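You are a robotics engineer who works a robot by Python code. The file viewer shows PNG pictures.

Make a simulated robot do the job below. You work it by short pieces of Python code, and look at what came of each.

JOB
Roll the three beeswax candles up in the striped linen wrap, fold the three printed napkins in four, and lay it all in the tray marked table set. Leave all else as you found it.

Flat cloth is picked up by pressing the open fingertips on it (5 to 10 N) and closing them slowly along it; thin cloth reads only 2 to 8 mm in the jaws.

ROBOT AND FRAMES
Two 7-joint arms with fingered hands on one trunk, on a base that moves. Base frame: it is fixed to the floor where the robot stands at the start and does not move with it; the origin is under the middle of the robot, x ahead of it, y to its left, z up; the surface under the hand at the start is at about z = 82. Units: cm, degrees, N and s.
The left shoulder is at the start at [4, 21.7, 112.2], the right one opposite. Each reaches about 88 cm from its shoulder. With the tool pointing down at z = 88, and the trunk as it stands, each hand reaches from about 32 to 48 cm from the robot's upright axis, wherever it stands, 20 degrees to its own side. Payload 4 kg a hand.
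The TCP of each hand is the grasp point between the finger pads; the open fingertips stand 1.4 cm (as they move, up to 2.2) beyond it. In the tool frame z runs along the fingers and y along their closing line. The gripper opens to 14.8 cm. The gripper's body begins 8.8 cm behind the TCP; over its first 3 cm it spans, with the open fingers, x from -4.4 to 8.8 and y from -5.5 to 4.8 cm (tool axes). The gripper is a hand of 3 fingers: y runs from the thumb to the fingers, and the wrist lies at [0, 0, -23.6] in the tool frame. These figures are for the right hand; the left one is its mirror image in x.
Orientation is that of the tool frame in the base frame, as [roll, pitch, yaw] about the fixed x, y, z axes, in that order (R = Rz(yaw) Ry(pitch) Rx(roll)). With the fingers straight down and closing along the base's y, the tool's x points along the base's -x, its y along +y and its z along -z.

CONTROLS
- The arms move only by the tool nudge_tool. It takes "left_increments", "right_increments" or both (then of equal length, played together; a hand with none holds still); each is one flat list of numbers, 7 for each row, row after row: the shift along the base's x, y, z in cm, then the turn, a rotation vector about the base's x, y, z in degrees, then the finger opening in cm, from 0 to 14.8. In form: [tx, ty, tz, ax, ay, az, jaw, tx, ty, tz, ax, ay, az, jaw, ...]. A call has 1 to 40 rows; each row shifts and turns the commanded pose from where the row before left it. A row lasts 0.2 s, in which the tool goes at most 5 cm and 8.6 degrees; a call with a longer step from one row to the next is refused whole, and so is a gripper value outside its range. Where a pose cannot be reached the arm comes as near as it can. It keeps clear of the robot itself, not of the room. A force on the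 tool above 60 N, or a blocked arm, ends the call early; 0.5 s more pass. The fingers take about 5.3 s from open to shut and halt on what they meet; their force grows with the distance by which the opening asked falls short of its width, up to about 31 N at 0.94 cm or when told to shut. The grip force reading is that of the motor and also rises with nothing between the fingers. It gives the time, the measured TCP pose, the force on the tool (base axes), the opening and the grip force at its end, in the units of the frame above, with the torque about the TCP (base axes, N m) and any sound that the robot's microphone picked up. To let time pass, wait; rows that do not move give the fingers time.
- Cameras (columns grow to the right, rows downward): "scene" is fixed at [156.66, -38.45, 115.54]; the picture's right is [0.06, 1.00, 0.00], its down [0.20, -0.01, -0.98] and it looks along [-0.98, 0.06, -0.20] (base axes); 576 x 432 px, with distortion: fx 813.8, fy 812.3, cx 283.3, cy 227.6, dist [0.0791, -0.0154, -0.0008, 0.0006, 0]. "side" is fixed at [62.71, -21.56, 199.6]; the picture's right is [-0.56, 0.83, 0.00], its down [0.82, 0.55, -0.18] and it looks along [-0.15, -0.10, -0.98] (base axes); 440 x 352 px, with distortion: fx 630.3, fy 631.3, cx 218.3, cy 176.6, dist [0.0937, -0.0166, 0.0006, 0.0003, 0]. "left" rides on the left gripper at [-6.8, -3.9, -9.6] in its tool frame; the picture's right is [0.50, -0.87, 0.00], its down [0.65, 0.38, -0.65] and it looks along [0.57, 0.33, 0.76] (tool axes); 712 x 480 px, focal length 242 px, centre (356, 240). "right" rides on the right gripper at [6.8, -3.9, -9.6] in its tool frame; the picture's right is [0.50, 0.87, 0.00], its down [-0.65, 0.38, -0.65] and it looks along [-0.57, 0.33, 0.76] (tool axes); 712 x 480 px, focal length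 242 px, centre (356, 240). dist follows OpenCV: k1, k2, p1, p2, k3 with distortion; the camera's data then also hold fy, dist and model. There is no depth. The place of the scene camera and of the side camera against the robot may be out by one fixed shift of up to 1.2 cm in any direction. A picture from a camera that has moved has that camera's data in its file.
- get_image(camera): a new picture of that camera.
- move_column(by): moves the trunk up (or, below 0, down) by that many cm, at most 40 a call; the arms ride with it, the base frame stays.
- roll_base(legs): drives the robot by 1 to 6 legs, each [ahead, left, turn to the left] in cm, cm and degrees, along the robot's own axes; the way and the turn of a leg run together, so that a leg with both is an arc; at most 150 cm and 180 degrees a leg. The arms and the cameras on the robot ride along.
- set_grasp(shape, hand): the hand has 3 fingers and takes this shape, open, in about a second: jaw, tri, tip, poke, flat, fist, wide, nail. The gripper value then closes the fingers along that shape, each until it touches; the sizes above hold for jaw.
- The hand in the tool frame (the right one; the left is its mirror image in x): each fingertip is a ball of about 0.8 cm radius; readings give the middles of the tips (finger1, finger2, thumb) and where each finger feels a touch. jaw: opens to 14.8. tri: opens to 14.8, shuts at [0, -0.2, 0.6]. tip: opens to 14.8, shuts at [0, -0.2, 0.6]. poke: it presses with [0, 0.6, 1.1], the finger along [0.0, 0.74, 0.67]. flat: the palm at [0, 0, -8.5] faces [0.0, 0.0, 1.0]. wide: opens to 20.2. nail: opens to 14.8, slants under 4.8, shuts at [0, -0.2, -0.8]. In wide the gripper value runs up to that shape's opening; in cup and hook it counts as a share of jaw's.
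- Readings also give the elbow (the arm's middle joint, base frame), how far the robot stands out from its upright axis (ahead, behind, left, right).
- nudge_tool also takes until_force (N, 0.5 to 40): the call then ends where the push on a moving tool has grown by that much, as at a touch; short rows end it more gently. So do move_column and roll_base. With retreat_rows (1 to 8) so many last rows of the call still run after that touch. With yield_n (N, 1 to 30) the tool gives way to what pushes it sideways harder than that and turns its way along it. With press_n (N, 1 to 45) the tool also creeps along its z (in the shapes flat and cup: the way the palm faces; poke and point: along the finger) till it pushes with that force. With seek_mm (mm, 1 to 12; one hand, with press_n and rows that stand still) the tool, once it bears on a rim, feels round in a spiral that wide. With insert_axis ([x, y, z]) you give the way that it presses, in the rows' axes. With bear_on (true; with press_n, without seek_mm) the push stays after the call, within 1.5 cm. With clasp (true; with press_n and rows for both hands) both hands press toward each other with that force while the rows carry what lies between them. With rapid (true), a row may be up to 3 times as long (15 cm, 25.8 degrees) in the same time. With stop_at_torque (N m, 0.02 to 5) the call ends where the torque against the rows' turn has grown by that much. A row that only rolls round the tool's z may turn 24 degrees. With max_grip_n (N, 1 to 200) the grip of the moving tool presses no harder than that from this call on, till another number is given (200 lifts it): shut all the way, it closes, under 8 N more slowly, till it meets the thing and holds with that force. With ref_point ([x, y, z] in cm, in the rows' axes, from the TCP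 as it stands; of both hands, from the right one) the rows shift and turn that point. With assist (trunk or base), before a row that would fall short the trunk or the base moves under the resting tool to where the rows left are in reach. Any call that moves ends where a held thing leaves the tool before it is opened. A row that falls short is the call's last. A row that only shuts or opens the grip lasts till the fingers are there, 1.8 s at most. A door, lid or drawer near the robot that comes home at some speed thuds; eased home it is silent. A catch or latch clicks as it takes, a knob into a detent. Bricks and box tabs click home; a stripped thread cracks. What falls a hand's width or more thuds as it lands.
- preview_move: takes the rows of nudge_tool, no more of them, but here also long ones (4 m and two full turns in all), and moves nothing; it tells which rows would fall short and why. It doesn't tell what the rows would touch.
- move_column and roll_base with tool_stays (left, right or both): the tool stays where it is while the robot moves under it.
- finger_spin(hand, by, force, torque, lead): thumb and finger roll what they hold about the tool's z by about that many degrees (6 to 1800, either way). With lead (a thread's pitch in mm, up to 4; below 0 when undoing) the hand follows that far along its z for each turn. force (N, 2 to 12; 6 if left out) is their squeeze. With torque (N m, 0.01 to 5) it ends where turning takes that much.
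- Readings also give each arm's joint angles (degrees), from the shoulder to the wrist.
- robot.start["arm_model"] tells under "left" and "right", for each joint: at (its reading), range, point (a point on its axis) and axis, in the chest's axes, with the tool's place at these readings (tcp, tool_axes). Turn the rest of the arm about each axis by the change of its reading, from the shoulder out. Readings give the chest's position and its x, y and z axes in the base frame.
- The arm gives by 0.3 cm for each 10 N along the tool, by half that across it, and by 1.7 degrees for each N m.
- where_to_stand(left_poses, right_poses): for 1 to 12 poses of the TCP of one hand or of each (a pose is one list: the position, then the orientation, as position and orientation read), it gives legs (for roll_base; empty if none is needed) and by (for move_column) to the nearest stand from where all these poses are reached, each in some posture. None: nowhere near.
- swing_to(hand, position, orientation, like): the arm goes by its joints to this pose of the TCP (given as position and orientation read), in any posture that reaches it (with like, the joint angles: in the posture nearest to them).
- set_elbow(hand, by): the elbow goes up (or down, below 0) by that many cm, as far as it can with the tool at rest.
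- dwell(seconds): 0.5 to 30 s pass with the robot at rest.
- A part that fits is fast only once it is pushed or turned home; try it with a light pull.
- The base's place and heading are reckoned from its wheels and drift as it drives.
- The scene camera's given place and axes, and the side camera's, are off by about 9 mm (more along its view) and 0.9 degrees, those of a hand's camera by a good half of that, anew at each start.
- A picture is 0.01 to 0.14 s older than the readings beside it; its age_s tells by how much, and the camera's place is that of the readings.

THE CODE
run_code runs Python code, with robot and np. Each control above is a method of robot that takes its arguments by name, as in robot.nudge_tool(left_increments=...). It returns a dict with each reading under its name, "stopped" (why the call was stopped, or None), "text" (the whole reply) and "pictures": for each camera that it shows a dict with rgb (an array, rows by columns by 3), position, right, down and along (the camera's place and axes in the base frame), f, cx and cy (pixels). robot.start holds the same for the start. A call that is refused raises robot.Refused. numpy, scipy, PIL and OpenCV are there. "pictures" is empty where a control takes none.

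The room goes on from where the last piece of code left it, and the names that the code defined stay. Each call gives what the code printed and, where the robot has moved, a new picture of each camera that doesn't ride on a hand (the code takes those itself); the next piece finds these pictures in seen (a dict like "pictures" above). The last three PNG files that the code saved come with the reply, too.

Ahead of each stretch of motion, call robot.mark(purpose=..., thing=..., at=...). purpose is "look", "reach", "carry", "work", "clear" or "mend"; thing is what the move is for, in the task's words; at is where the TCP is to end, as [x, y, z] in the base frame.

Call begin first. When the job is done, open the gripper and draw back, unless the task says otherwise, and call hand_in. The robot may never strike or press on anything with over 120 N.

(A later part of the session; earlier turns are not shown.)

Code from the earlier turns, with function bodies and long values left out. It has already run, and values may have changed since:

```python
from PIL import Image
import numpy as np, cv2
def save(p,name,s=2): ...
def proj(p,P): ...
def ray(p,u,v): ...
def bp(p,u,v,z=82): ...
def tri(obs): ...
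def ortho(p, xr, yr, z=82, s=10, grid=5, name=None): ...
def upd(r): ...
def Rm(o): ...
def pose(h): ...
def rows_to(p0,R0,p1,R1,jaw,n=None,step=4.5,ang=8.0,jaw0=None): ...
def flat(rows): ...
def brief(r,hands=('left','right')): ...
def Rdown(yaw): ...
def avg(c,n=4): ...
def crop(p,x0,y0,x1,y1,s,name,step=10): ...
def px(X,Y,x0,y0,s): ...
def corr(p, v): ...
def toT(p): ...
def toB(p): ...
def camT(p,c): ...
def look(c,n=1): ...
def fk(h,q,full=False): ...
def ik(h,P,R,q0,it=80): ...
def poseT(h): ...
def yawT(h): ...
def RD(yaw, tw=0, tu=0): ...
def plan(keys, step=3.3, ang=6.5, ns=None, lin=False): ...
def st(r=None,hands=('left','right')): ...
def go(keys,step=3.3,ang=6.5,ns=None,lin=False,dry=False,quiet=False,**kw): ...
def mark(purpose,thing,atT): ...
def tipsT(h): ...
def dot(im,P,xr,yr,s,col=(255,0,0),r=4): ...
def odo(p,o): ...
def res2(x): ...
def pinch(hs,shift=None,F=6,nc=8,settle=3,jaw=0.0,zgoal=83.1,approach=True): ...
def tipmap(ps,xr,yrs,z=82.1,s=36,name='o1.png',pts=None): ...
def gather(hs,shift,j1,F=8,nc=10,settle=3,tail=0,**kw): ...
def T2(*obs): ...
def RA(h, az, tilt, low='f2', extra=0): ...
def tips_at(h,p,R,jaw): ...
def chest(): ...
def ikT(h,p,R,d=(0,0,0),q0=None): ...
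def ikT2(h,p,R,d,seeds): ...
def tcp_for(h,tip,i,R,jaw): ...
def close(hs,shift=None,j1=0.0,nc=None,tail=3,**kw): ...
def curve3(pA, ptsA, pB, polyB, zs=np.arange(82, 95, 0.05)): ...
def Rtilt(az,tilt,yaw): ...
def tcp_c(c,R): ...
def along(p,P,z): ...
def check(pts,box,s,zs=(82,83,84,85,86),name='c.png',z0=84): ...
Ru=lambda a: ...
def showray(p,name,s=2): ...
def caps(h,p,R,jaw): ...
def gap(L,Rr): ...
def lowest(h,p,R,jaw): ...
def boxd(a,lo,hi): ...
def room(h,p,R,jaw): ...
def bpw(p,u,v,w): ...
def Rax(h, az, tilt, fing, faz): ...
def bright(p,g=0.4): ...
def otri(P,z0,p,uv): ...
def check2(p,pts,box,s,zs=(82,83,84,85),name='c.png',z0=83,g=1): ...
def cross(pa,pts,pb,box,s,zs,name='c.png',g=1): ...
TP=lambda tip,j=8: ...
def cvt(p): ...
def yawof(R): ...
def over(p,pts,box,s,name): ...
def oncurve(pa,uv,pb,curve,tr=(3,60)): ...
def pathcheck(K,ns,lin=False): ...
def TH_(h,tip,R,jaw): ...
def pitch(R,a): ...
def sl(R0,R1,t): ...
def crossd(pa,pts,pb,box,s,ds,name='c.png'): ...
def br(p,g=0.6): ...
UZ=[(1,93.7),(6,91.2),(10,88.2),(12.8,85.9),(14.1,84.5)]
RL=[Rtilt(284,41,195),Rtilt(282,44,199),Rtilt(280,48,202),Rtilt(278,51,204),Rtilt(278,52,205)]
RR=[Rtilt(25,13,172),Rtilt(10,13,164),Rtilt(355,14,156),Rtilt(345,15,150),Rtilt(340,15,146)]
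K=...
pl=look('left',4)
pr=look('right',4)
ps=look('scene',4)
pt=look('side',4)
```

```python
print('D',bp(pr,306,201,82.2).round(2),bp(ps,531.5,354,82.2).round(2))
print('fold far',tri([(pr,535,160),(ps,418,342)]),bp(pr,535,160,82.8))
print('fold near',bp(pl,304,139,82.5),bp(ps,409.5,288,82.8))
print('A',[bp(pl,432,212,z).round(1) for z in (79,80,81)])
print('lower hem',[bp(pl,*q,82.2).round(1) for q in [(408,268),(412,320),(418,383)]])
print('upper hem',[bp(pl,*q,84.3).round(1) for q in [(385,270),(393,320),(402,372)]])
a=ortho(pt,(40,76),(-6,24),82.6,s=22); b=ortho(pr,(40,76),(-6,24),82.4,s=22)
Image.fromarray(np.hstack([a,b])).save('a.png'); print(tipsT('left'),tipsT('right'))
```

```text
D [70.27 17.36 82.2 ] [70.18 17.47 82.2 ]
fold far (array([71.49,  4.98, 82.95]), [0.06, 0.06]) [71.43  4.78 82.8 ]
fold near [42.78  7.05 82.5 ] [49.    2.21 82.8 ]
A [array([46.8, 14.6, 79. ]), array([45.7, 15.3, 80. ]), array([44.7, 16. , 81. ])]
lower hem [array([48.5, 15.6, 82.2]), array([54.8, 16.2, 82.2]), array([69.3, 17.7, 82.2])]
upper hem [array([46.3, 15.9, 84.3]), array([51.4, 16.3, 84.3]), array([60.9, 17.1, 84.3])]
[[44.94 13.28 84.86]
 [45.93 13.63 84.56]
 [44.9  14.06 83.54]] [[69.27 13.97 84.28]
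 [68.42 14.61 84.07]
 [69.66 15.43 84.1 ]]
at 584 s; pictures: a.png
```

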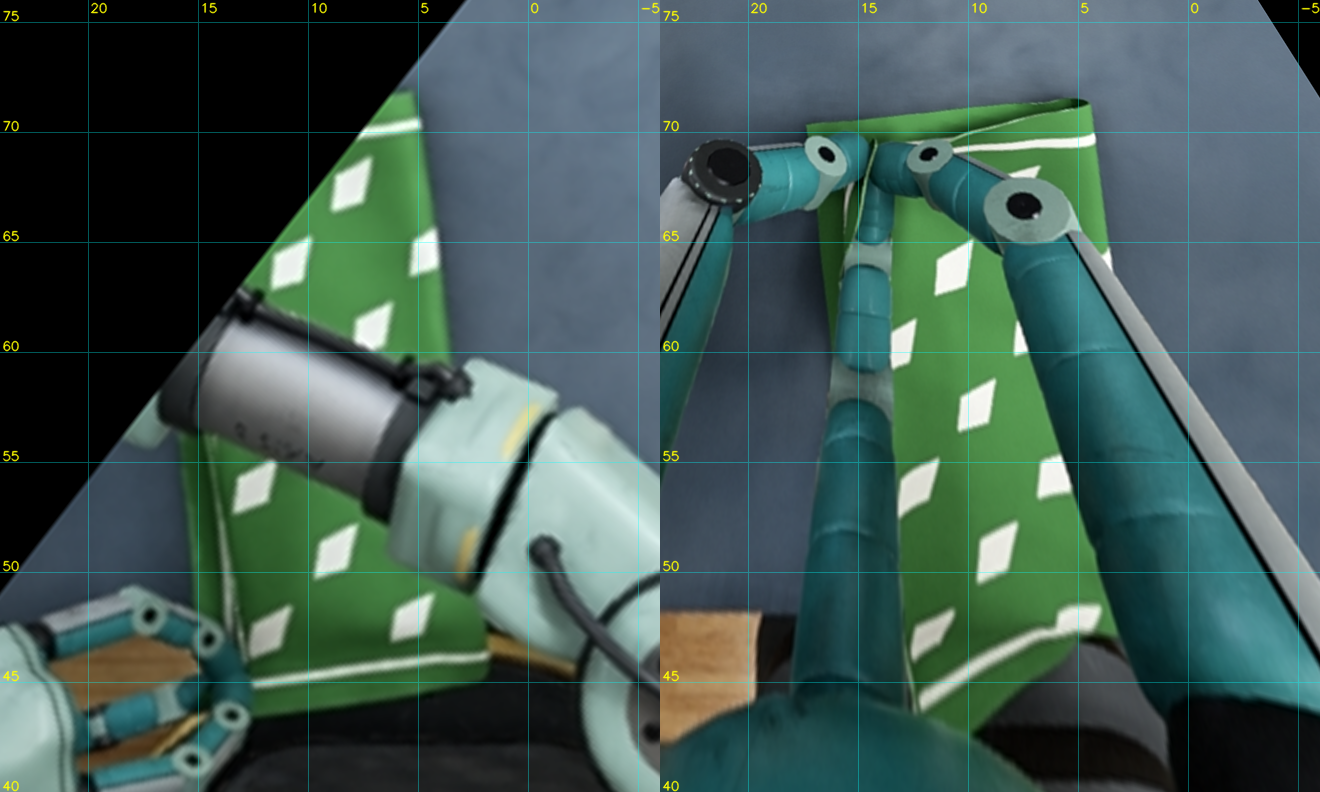

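```python
RgR=Rtilt(60,68,0); RgL=Rtilt(300,68,180)
pL,RL0=poseT('left'); pR,RR0=poseT('right')
preL=TH_('left',(44.9,19.3,79.4),RgL,4.4); preR=TH_('right',(44.6,-2.6,79.6),RgR,4.4)
K={'left':[(pL+[0,0.3,0],RL0,2.5),(pL+[-0.5,3.6,0.7],RL0,2.8),((44.2,19.5,85),Rtilt(283,55,200),3.5),((43.8,20.3,84),Rtilt(290,60,192),4.2),((43.9,20.3,83),Rtilt(295,64,186),4.4),preL],
   'right':[(pR+[0,0.2,0.1],RR0,2.5),(pR+[0.4,2.6,1.6],RR0,2.8),((67,14,92),Rtilt(10,18,115),3.5),((56,2,93),Rtilt(55,30,62),4.2),((45.5,-4,87),Rtilt(72,52,16),4.4),preR]}
ns=[5,3,6,8,8,5]
pathcheck(K,ns); go(K,ns=ns,dry=True); print(preL[0],preR[0])
```

```text
room {('left', 'slab'): (1.61, 34), ('right', 'slab'): (0.49, 0)} gap (9.47, 0)
35 rows; every row is in reach
left fingertips at the last pose, as now bent (base frame): [[46.6, 3.8, 82.0], [47.6, 3.8, 82.4], [47.7, 4.2, 80.9]]
right fingertips at the last pose, as now bent (base frame): [[40.8, -13.9, 82.3], [41.6, -14.5, 82.8], [41.4, -14.9, 81.4]]
[43.81 18.19 82.03] [43.51 -1.49 82.23]
at 584 s; pictures: scene, side
```

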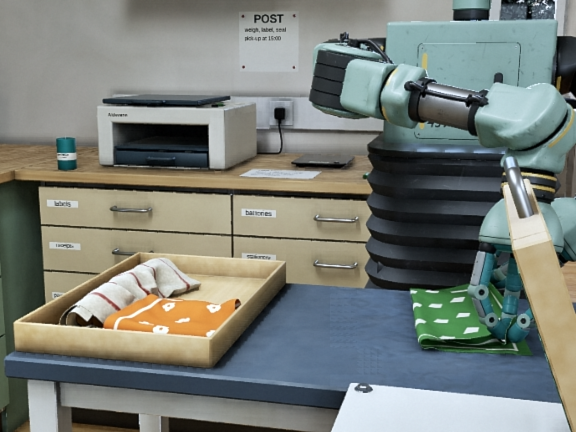

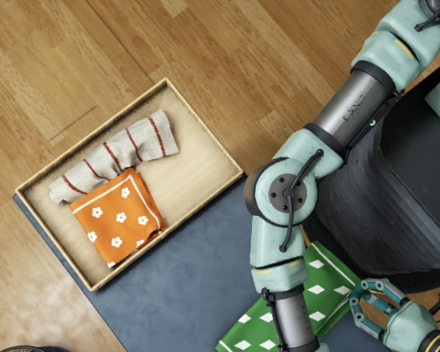

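```python
mark('clear','green napkin',pL+[-0.5,3.6,0.7])
go({h:k[:2] for h,k in K.items()},ns=ns[:2])
pl=look('left',2);pr=look('right',2);ps=look('scene',2)
save(br(pl,0.7),'a.png',1.5); save(br(pr,0.8),'b.png',1.5); crop(ps,360,200,576,380,4,'c.png')
```

```text
t 587.4 stopped: None 
  left [44.7  17.21 85.21] [  50.6  -13.4 -161.2] F [ 0.5 -1.3 -0.5] w 2.72 g 0.0 J [22, 48, -30, 134, -122, 79, 150]
  right [69.53 17.05 86.11] [ -3.5  14.4 145.7] F [ 1.5 -1.3 -0.1] w 2.7 g 0.0 J [91, -10, -100, 55, -128, 97, -19]
at 587 s; pictures: scene, side, a.png, b.png, c.png
```

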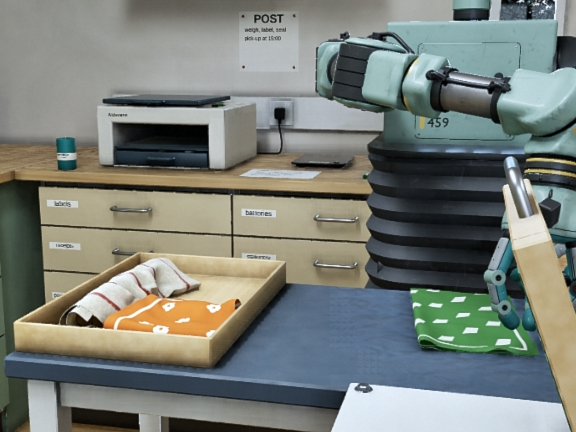

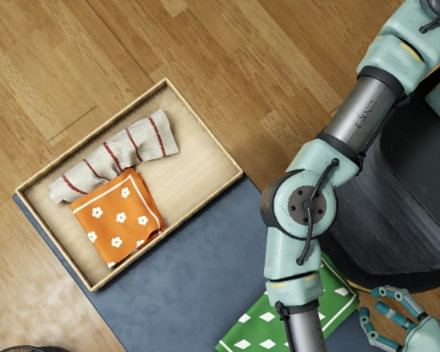

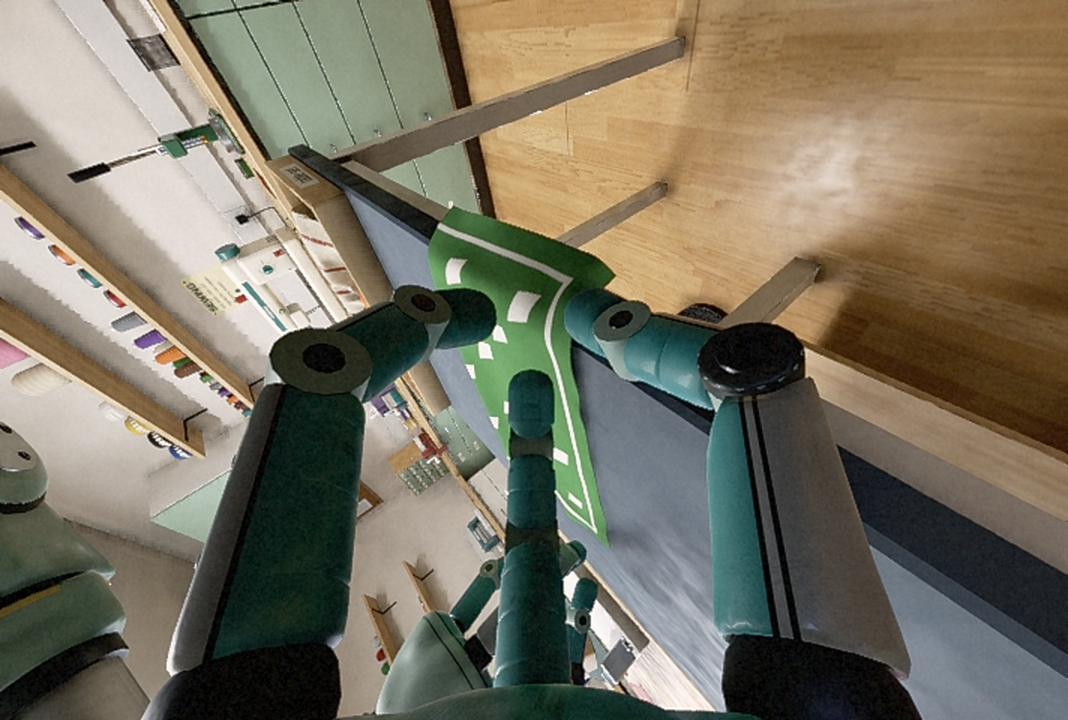

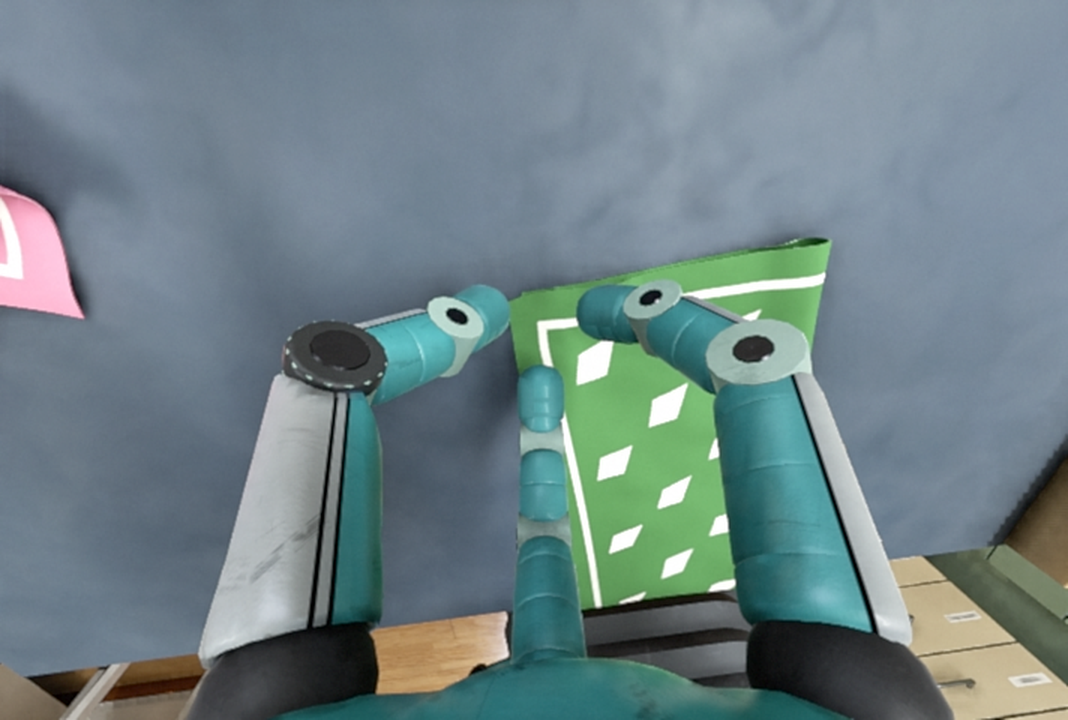

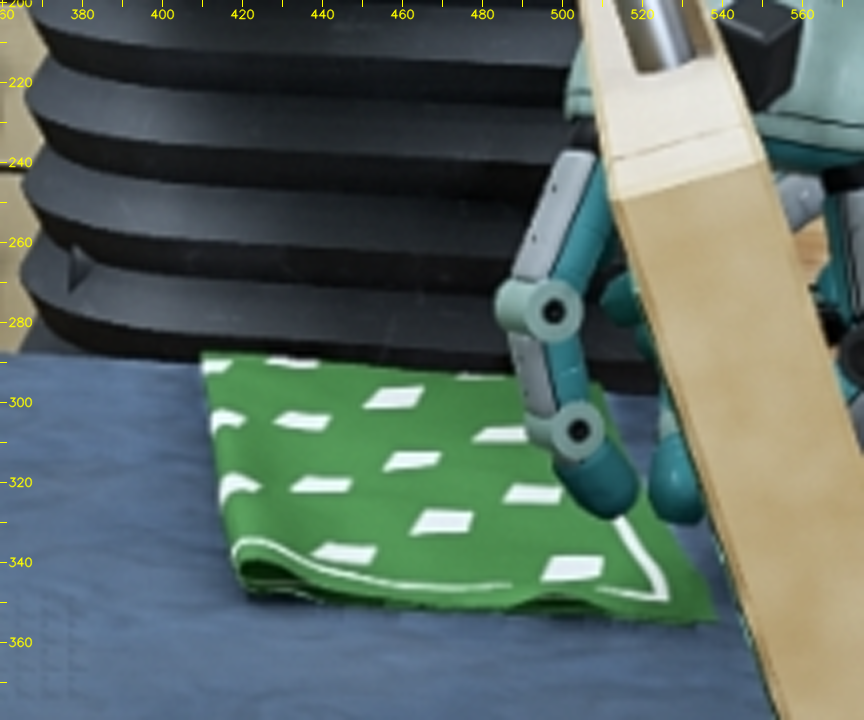

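```python
PK1=pr
mark('reach','green napkin',preR[0])
go({h:k[2:] for h,k in K.items()},ns=ns[2:])
pl=look('left',4);pr=look('right',4);ps=look('scene',4);pt=look('side',4)
save(br(pl,0.6),'a.png',2); save(br(pr,0.6),'b.png',2); ortho(pt,(38,76),(-8,24),82.2,s=24,name='c.png')
```

```text
t 594.1 stopped: None 
  left [43.76 18.06 82.04] [  65.1   27.3 -162.4] F [ 0.1 -2.  -1.6] w 4.24 g 0.0 J [-8, 49, -22, 138, -130, 42, 118]
  right [43.5  -1.6  82.22] [ 64.9 -27.3 -17.7] F [1.9 2.  1. ] w 4.22 g 0.1 J [-8, 46, -21, 138, -133, 46, 117]
at 594 s; pictures: scene, side, a.png, b.png, c.png
```

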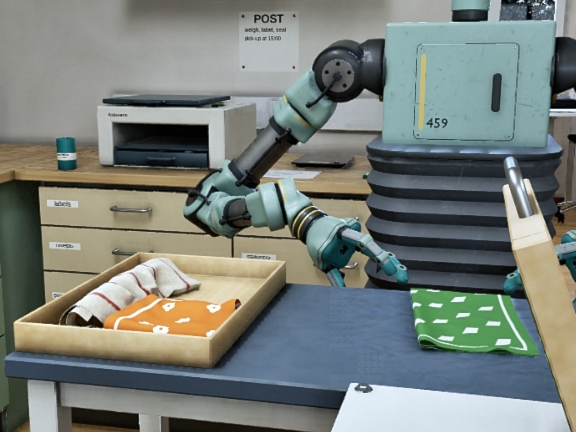

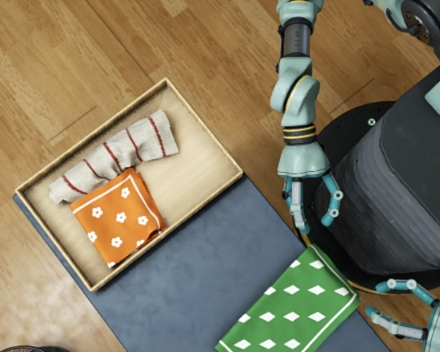

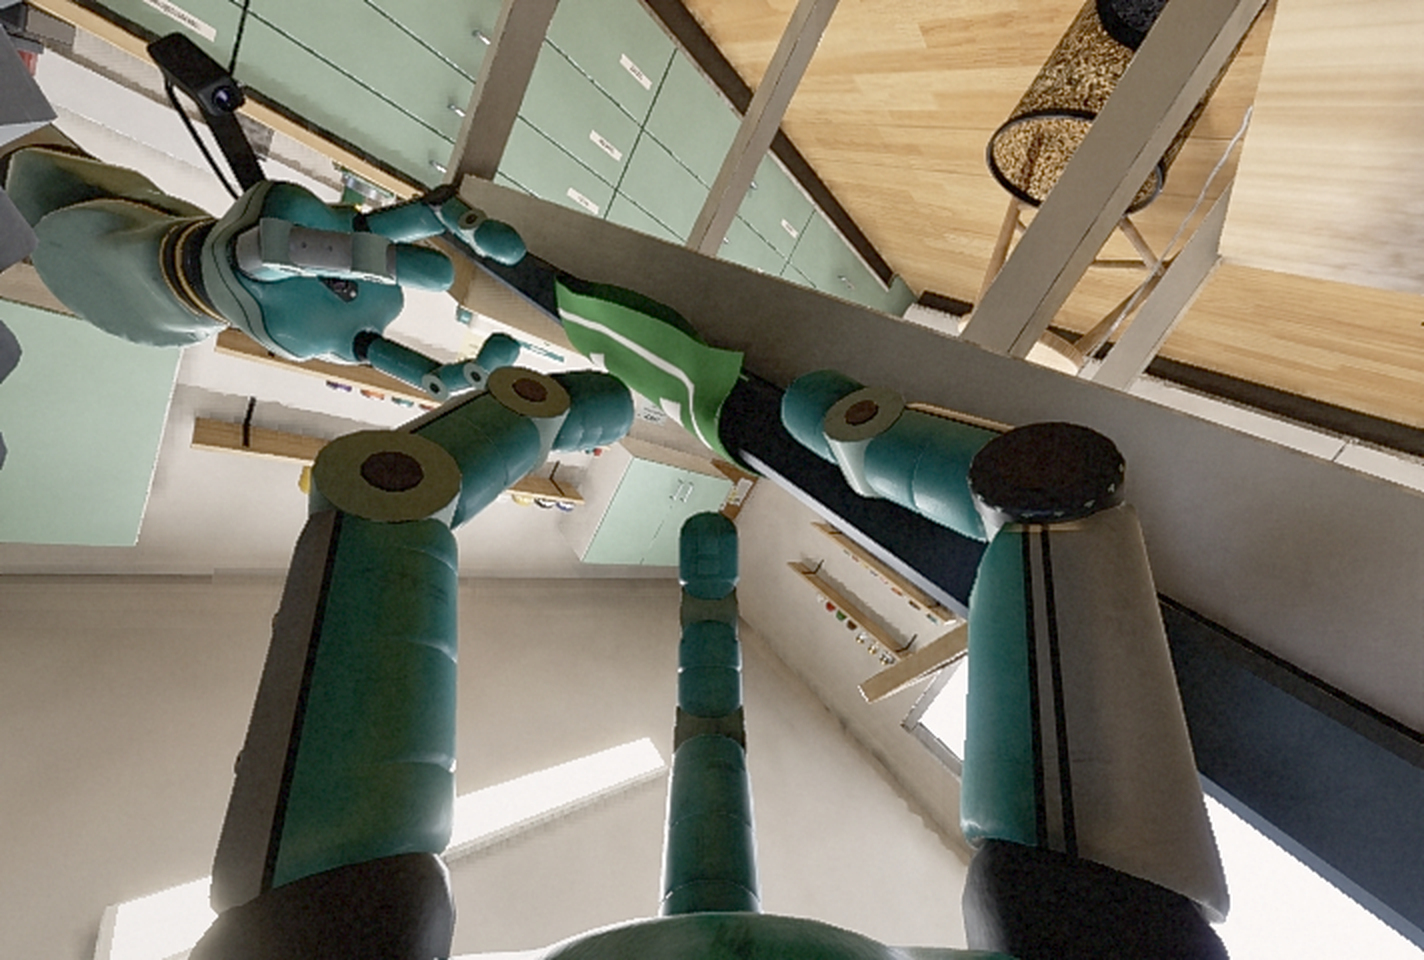

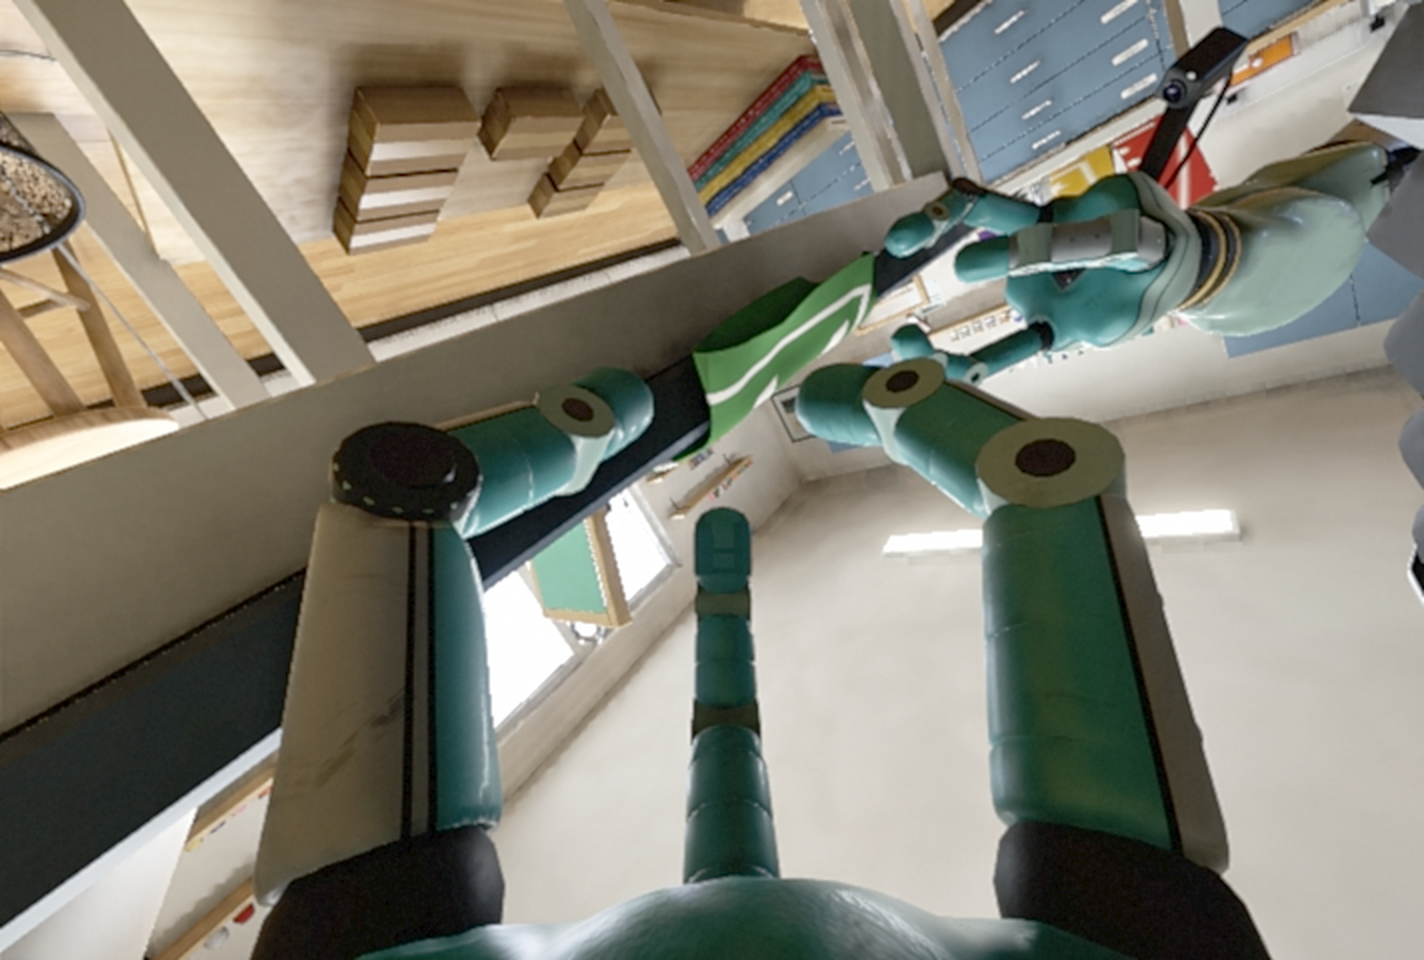

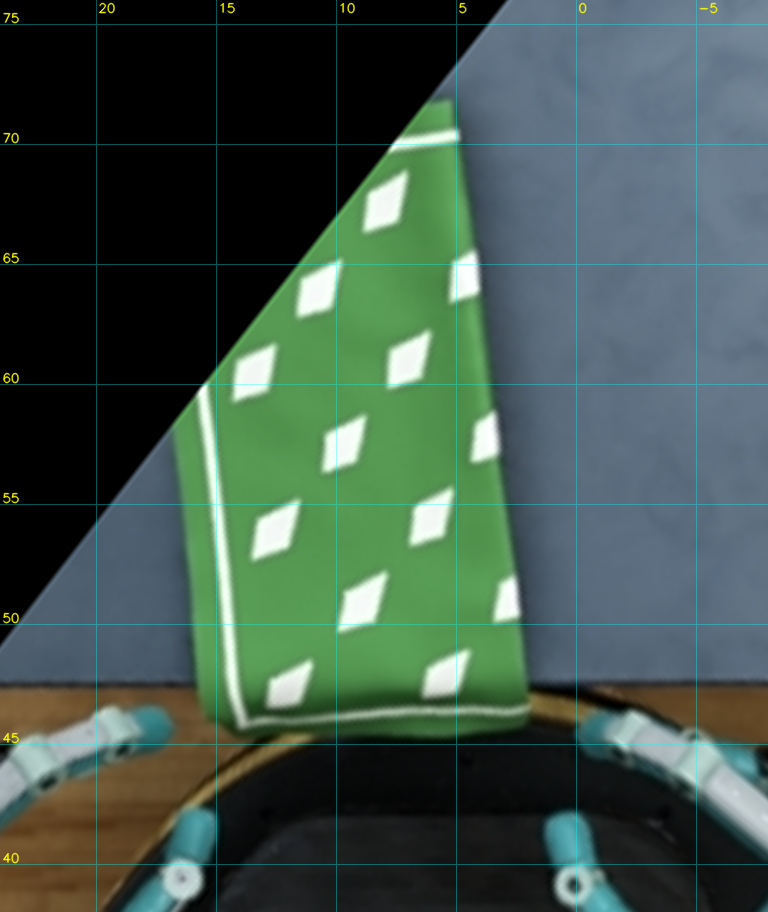

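```python
a=crop(br(pl,0.5),265,125,395,245,6,None); b=crop(br(pr,0.5),325,115,455,235,6,None)
Image.fromarray(np.hstack([a,b])).save('a.png')
print('fold corner',tri([(pl,278,137),(pr,346.5,176)]))
print('upper corner',tri([(pl,371,176),(pr,434,127)]))
print(tipsT('left'),tipsT('right'))
```

```text
fold corner (array([45.73,  1.73, 79.62]), [0.15, 0.15])
upper corner (array([45.4 , 15.71, 79.17]), [0.23, 0.23])
[[41.42 16.13 81.83]
 [45.88 17.57 84.15]
 [44.75 19.2  79.4 ]] [[41.17  0.45 81.98]
 [45.53 -0.99 84.37]
 [44.67 -2.61 79.62]]
at 594 s; pictures: a.png
```

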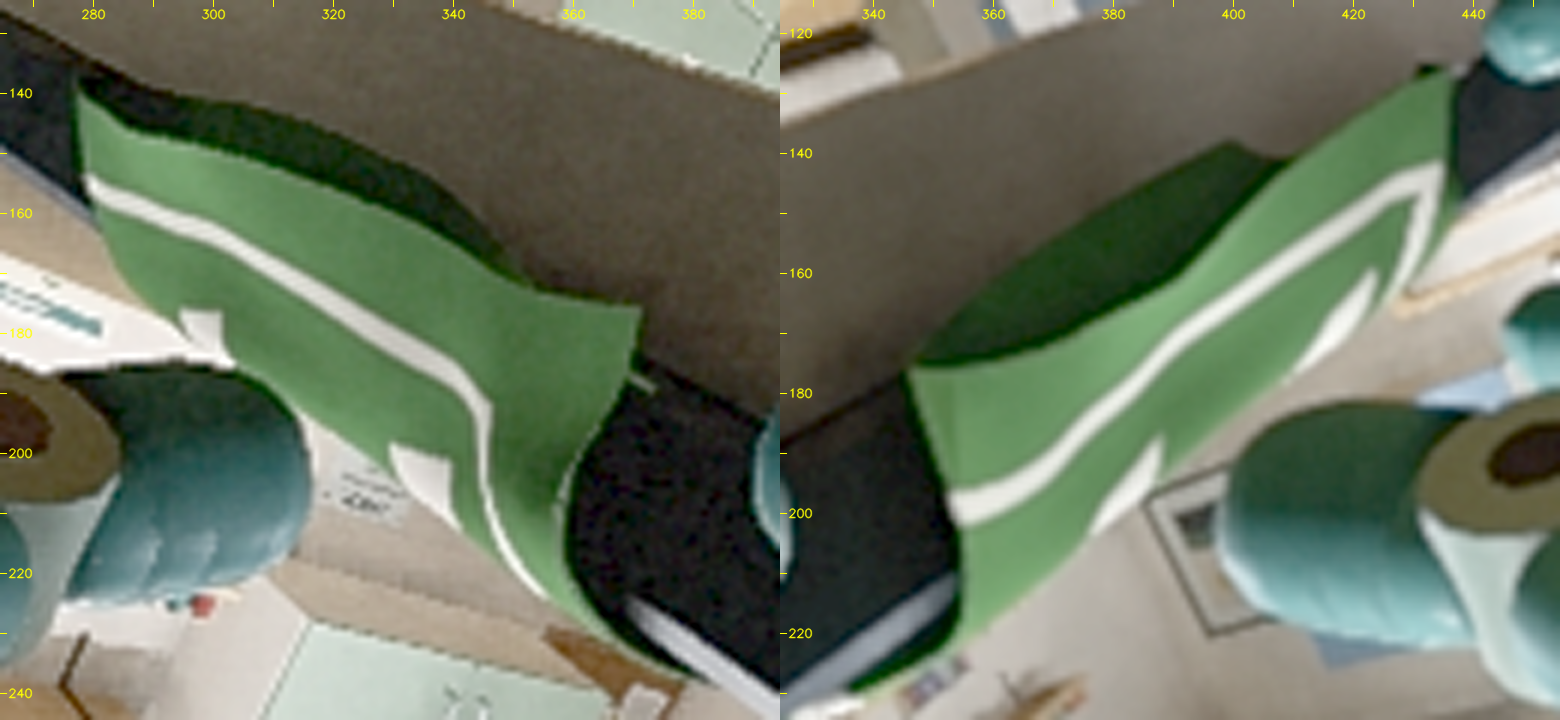

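```python
print('A',tri([(pl,373.5,189.5),(pr,432,125.5)]))
cl=[(278,137),(283,136.5),(288,139),(300,141.5),(313,145),(325,150),(336,155),(343,162),(350,170),(358,177),(366,184),(373.5,189.5)]
for q in [(350,172),(354,167),(360,162),(370,155),(380,148),(390,142),(399,138),(403,140),(408,141)]:
    print(q,oncurve(pr,q,pl,cl,tr=(5,35)))
cu=[(278,138),(284,145),(300,149),(316,155),(332,162),(345,170),(356,174),(371,176)]
for q in [(355,175.5),(368,173),(380,167),(392,159),(408,141),(420,133)]:
    print('upper',q,oncurve(pr,q,pl,cu,tr=(5,35)))
crossd(pl,[(373.5,189.5),(366,184),(350,170),(336,155)],br(pr,0.5),(325,100,460,200),8,[11,12,13,14,15,16,17,18],'a.png')
```

```text
A (array([45.7 , 16.12, 79.36]), [0.19, 0.19])
(350, 172) (array([50.9,  7.8, 79.3]), 0.0)
(354, 167) (array([50.1,  7.7, 79.1]), 0.0)
(360, 162) (array([49.4,  8. , 79. ]), 0.1)
(370, 155) (array([48.5,  8.5, 78.8]), 0.0)
(380, 148) (array([46.8,  7.8, 78.8]), 0.0)
(390, 142) (array([46.9,  9.8, 78.7]), 0.1)
(399, 138) (array([46.4, 10.6, 78.8]), 0.0)
(403, 140) (array([46.7, 11.6, 79.1]), 0.1)
(408, 141) (array([44. ,  7.4, 79.4]), 0.0)
upper (355, 175.5) (array([47.2,  4.1, 79.7]), 0.0)
upper (368, 173) (array([45.5,  3.4, 80. ]), 0.1)
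upper (380, 167) (array([45.3,  4.7, 80. ]), 0.0)
upper (392, 159) (array([44.6,  5.4, 80. ]), 0.0)
upper (408, 141) (array([46.6, 12.1, 79.4]), 0.0)
upper (420, 133) (array([46. , 13.8, 79.3]), 0.0)
0 [(11, [43.0, 18.6, 79.5]), (13, [44.4, 17.3, 79.5]), (15, [45.9, 15.9, 79.6]), (17, [47.4, 14.6, 79.6])]
1 [(11, [42.7, 18.3, 79.4]), (13, [44.1, 16.9, 79.5]), (15, [45.5, 15.5, 79.5]), (17, [46.9, 14.1, 79.5])]
2 [(11, [42.0, 17.7, 79.2]), (13, [43.3, 16.2, 79.2]), (15, [44.6, 14.7, 79.2]), (17, [45.9, 13.2, 79.2])]
3 [(11, [41.4, 17.2, 78.9]), (13, [42.6, 15.6, 78.9]), (15, [43.8, 14.0, 78.9]), (17, [44.9, 12.4, 78.8])]
at 594 s; pictures: a.png
```

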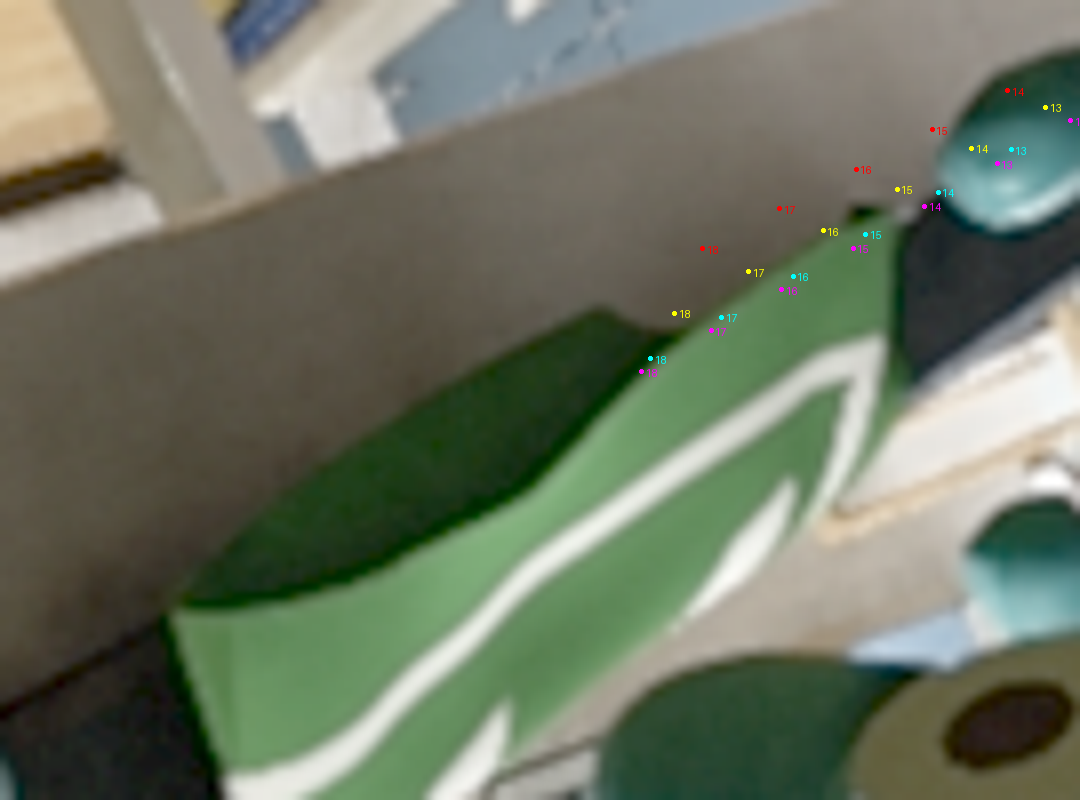

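```python
def regrasp(uR,uL,zR=78.1,zL=77.95):
    K={'right':[TH_('right',(46.2,uR-3.4,zR),RgR,5.7),TH_('right',(47.2,uR,zR),RgR,6.0),TH_('right',(46.6,uR,78.8),RgR,5.1),TH_('right',(46.25,uR,79.6),RgR,4.0),TH_('right',(46.1,uR,80.2),RgR,2.8),TH_('right',(46.05,uR,80.55),RgR,1.7),TH_('right',(46,uR,80.8),RgR,0)],
       'left':[TH_('left',(46.2,uL+3.2,zL),RgL,5.7),TH_('left',(47.2,uL,zL),RgL,6.0),TH_('left',(46.6,uL,78.8),RgL,5.1),TH_('left',(46.25,uL,79.6),RgL,4.0),TH_('left',(46.1,uL,80.2),RgL,2.8),TH_('left',(46.05,uL,80.5),RgL,1.7),TH_('left',(46,uL,80.75),RgL,0)]}
    return K,[3,3,2,2,2,2,4]
K,ns=regrasp(3.3,14.1)
pathcheck(K,ns); go(K,ns=ns,dry=True)
for h in K:
    for k in K[h]: print(h,tips_at(h,*k).round(1).tolist(),room(h,*k))
```

```text
room {('left', 'slab'): (0.2, 8), ('right', 'slab'): (0.2, 8), ('left', 'apron'): (1.75, 5), ('right', 'apron'): (1.75, 5)} gap (1.27, 5)
18 rows; every row is in reach
left fingertips at the last pose, as now bent (base frame): [[44.9, -1.2, 81.4], [49.5, -1.1, 83.8], [49.1, 0.8, 79.0]]
right fingertips at the last pose, as now bent (base frame): [[42.8, -7.8, 81.4], [46.6, -10.4, 83.8], [45.1, -11.7, 79.1]]
right [[42.1, 3.7, 81.0], [47.4, 2.0, 84.0], [46.2, -0.1, 78.1]] {'slab': 1.04}
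right [[42.9, 7.2, 81.2], [48.4, 5.4, 84.2], [47.2, 3.3, 78.1]] {'slab': 0.66, 'apron': 1.75}
right [[42.8, 6.8, 81.5], [47.7, 5.2, 84.2], [46.6, 3.3, 78.8]] {'slab': 0.25, 'apron': 2.35}
right [[43.1, 6.2, 81.8], [47.2, 4.9, 84.1], [46.2, 3.3, 79.6]] {'slab': 0.25}
right [[43.6, 5.6, 82.0], [46.8, 4.5, 83.7], [46.1, 3.3, 80.2]] {'slab': 0.4}
right [[44.2, 5.0, 81.9], [46.6, 4.2, 83.2], [46.0, 3.3, 80.6]] {'slab': 0.45}
right [[45.1, 4.1, 81.4], [46.3, 3.7, 82.1], [46.0, 3.3, 80.8]] {'slab': 0.24}
left [[42.1, 13.5, 80.9], [47.4, 15.2, 83.8], [46.2, 17.3, 78.0]] {'slab': 0.96}
left [[42.9, 10.2, 81.0], [48.4, 12.0, 84.1], [47.2, 14.1, 78.0]] {'slab': 0.81, 'apron': 1.75}
left [[42.8, 10.6, 81.5], [47.7, 12.2, 84.2], [46.6, 14.1, 78.8]] {'slab': 0.25, 'apron': 2.35}
left [[43.1, 11.2, 81.8], [47.2, 12.5, 84.1], [46.2, 14.1, 79.6]] {'slab': 0.25}
left [[43.6, 11.8, 82.0], [46.8, 12.9, 83.7], [46.1, 14.1, 80.2]] {'slab': 0.4}
left [[44.2, 12.4, 81.8], [46.6, 13.2, 83.1], [46.0, 14.1, 80.5]] {'slab': 0.45}
left [[45.1, 13.3, 81.4], [46.3, 13.7, 82.0], [46.0, 14.1, 80.8]] {'slab': 0.24}
at 594 s; pictures: scene, side
```

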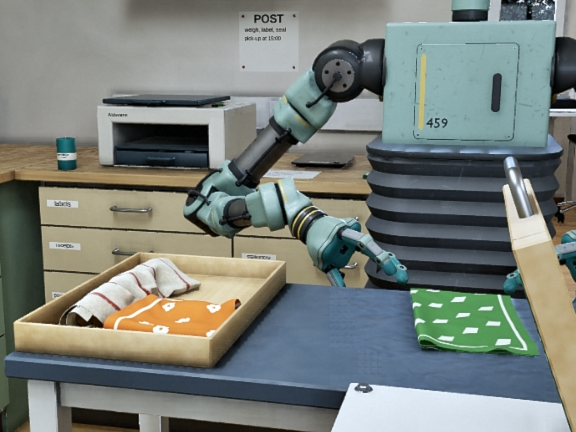

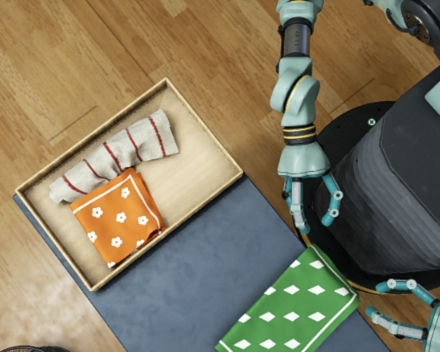

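```python
mark('reach','green napkin',K['right'][-1][0])
go({h:k[:4] for h,k in K.items()},ns=ns[:4])
pl=look('left',3);pr=look('right',3)
a=crop(br(pl,0.5),270,130,450,290,4,None); b=crop(br(pr,0.5),270,130,450,290,4,None)
Image.fromarray(np.hstack([a,b])).save('a.png'); print(tipsT('left'),tipsT('right'))
```

```text
t 596.6 stopped: stopped in row 10 (right hand): the held thing left the tool; the commanded pose is now the measured one 
  right [45.24  4.42 82.04] [ 64.8 -27.3 -17.7] F [2.1 1.8 1.2] w 3.84 g 0.0 J [0, 34, -28, 137, -148, 57, 121]
  left [45.26 13.11 82.06] [  64.6   27.8 -162.1] F [-0.1 -2.1 -1.7] w 4.0 g 0.0 J [-1, 39, -28, 138, -146, 52, 123]
   {'stopped in row 10 (right hand)': 'the held thing left the tool; the commanded pose is now the measured one'}
[[43.12 11.31 81.87]
 [47.19 12.64 84.02]
 [46.21 14.15 79.56]] [[43.1   6.3  81.85]
 [47.18  4.99 83.88]
 [46.24  3.42 79.69]]
at 597 s; pictures: scene, side, a.png
```

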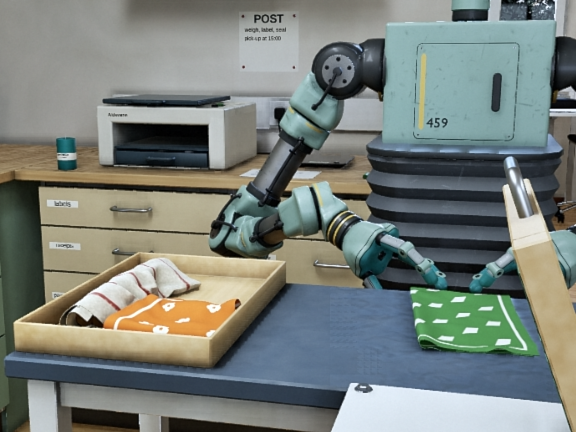

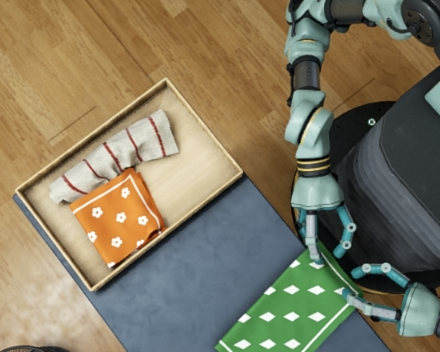

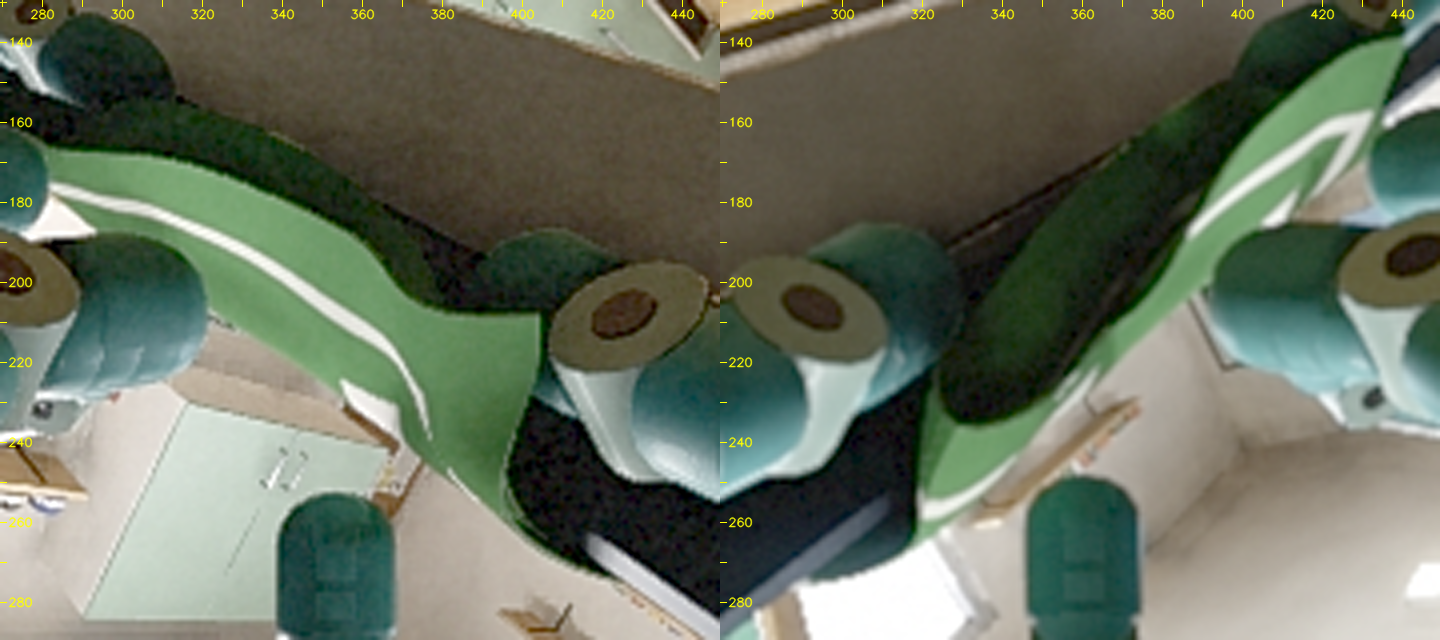

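```python
go({h:k[4:] for h,k in K.items()},ns=[2,2,5],max_grip_n=15)
pl=look('left',3);pr=look('right',3)
a=crop(br(pl,0.5),270,130,450,290,4,None); b=crop(br(pr,0.5),270,130,450,290,4,None)
Image.fromarray(np.hstack([a,b])).save('a.png'); print(tipsT('left'),tipsT('right'))
```

```text
t 599.1 stopped: None 
  right [45.5   3.22 81.68] [ 65.1 -27.7 -17.8] F [2.7 1.9 1.4] w 1.34 g 15.2 J [-2, 36, -27, 136, -144, 54, 119]
  left [45.48 14.15 81.59] [  64.9   27.6 -162.4] F [ 0.  -1.8 -1.2] w 0.0 g 15.2 J [-2, 41, -28, 136, -141, 49, 121]
[[45.18 13.09 81.42]
 [46.   13.47 81.88]
 [46.08 13.99 80.47]] [[44.92  3.76 81.55]
 [45.93  3.41 82.14]
 [45.97  2.99 80.7 ]]
at 600 s; pictures: scene, side, a.png
```

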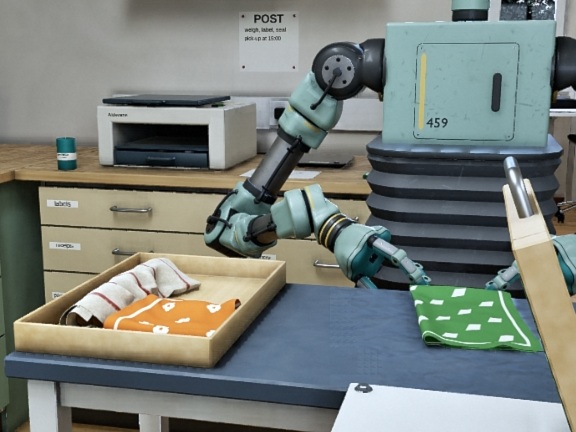

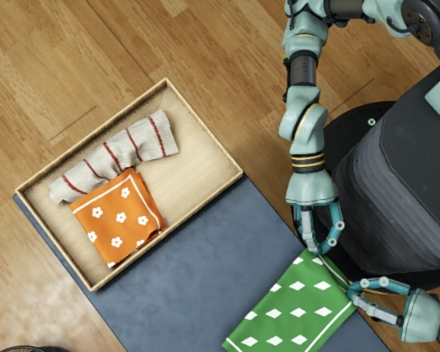

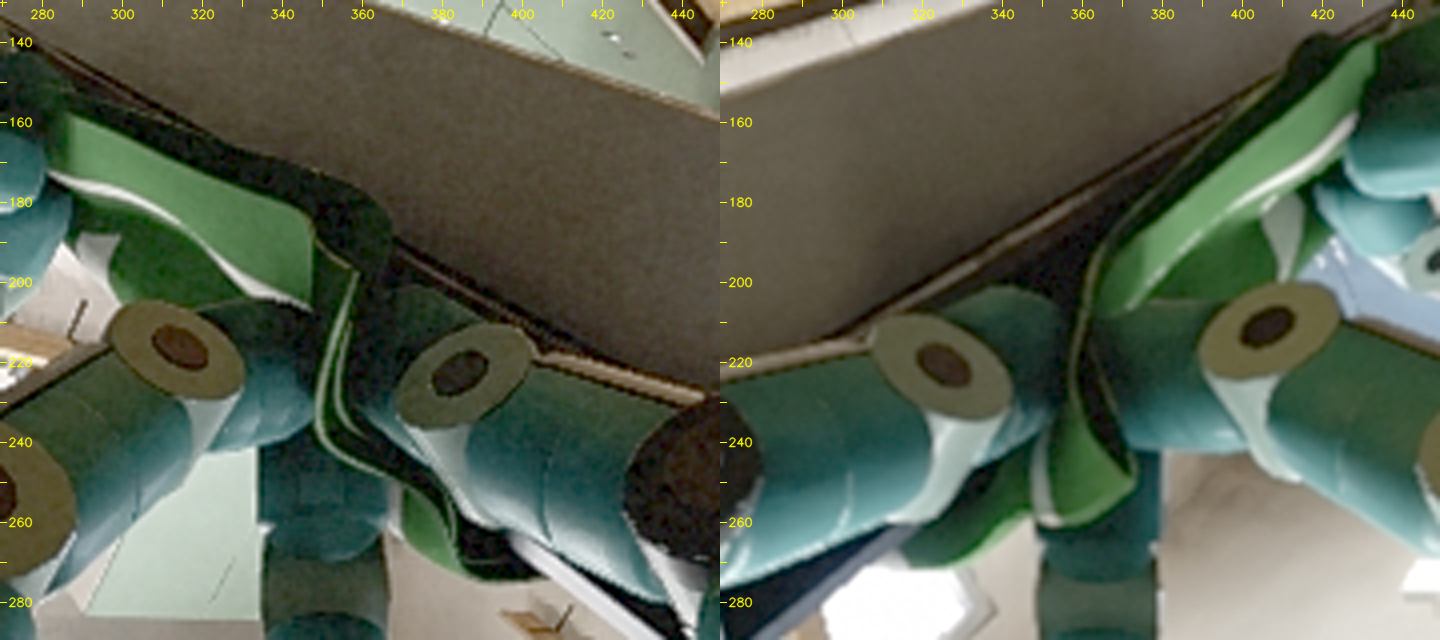

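```python
uL0,uR0=14.15,3.25
P=[(45.2,0,86,10),(46.5,0,94,22),(49,-2,103,34),(50.5,-8,111,42),(50.6,-20,112.8,42),(50.5,-33.4,112.6,42)]
K={'left':[((w,uL0+du,z),pitch(RgL,a),0) for w,du,z,a in P],'right':[((w,uR0+du,z),pitch(RgR,a),0) for w,du,z,a in P]}
ns=[3,3,4,4,5,7]
pathcheck(K,ns); mark('carry','green napkin',K['left'][-1][0])
go(K,ns=ns); upd(robot.dwell(seconds=1.0))
pl=look('left',3);pr=look('right',3);ps=look('scene',3);pt=look('side',3)
a=crop(br(pl,0.6),150,0,560,400,2,None); b=crop(br(pr,0.6),150,0,560,400,2,None)
Image.fromarray(np.hstack([a,b])).save('a.png'); crop(ps,100,30,360,360,3,'b.png')
```

```text
room {('left', 'slab'): (0.77, 0), ('right', 'slab'): (0.77, 0)} gap (7.44, 1)
t 606.6 stopped: None 
  left [ 50.52 -19.23 112.6 ] [  52.9  -12.7 -163.5] F [ 1.2 -1.3 -0.7] w 0.0 g 14.7 J [76, -13, -45, 97, -148, 104, 174]
  right [ 50.58 -30.17 112.58] [ 52.8  12.9 -16.1] F [2.5 1.8 0.5] w 1.14 g 15.2 J [62, 70, -20, 87, -100, 134, 96]
at 608 s; pictures: scene, side, a.png, b.png
```

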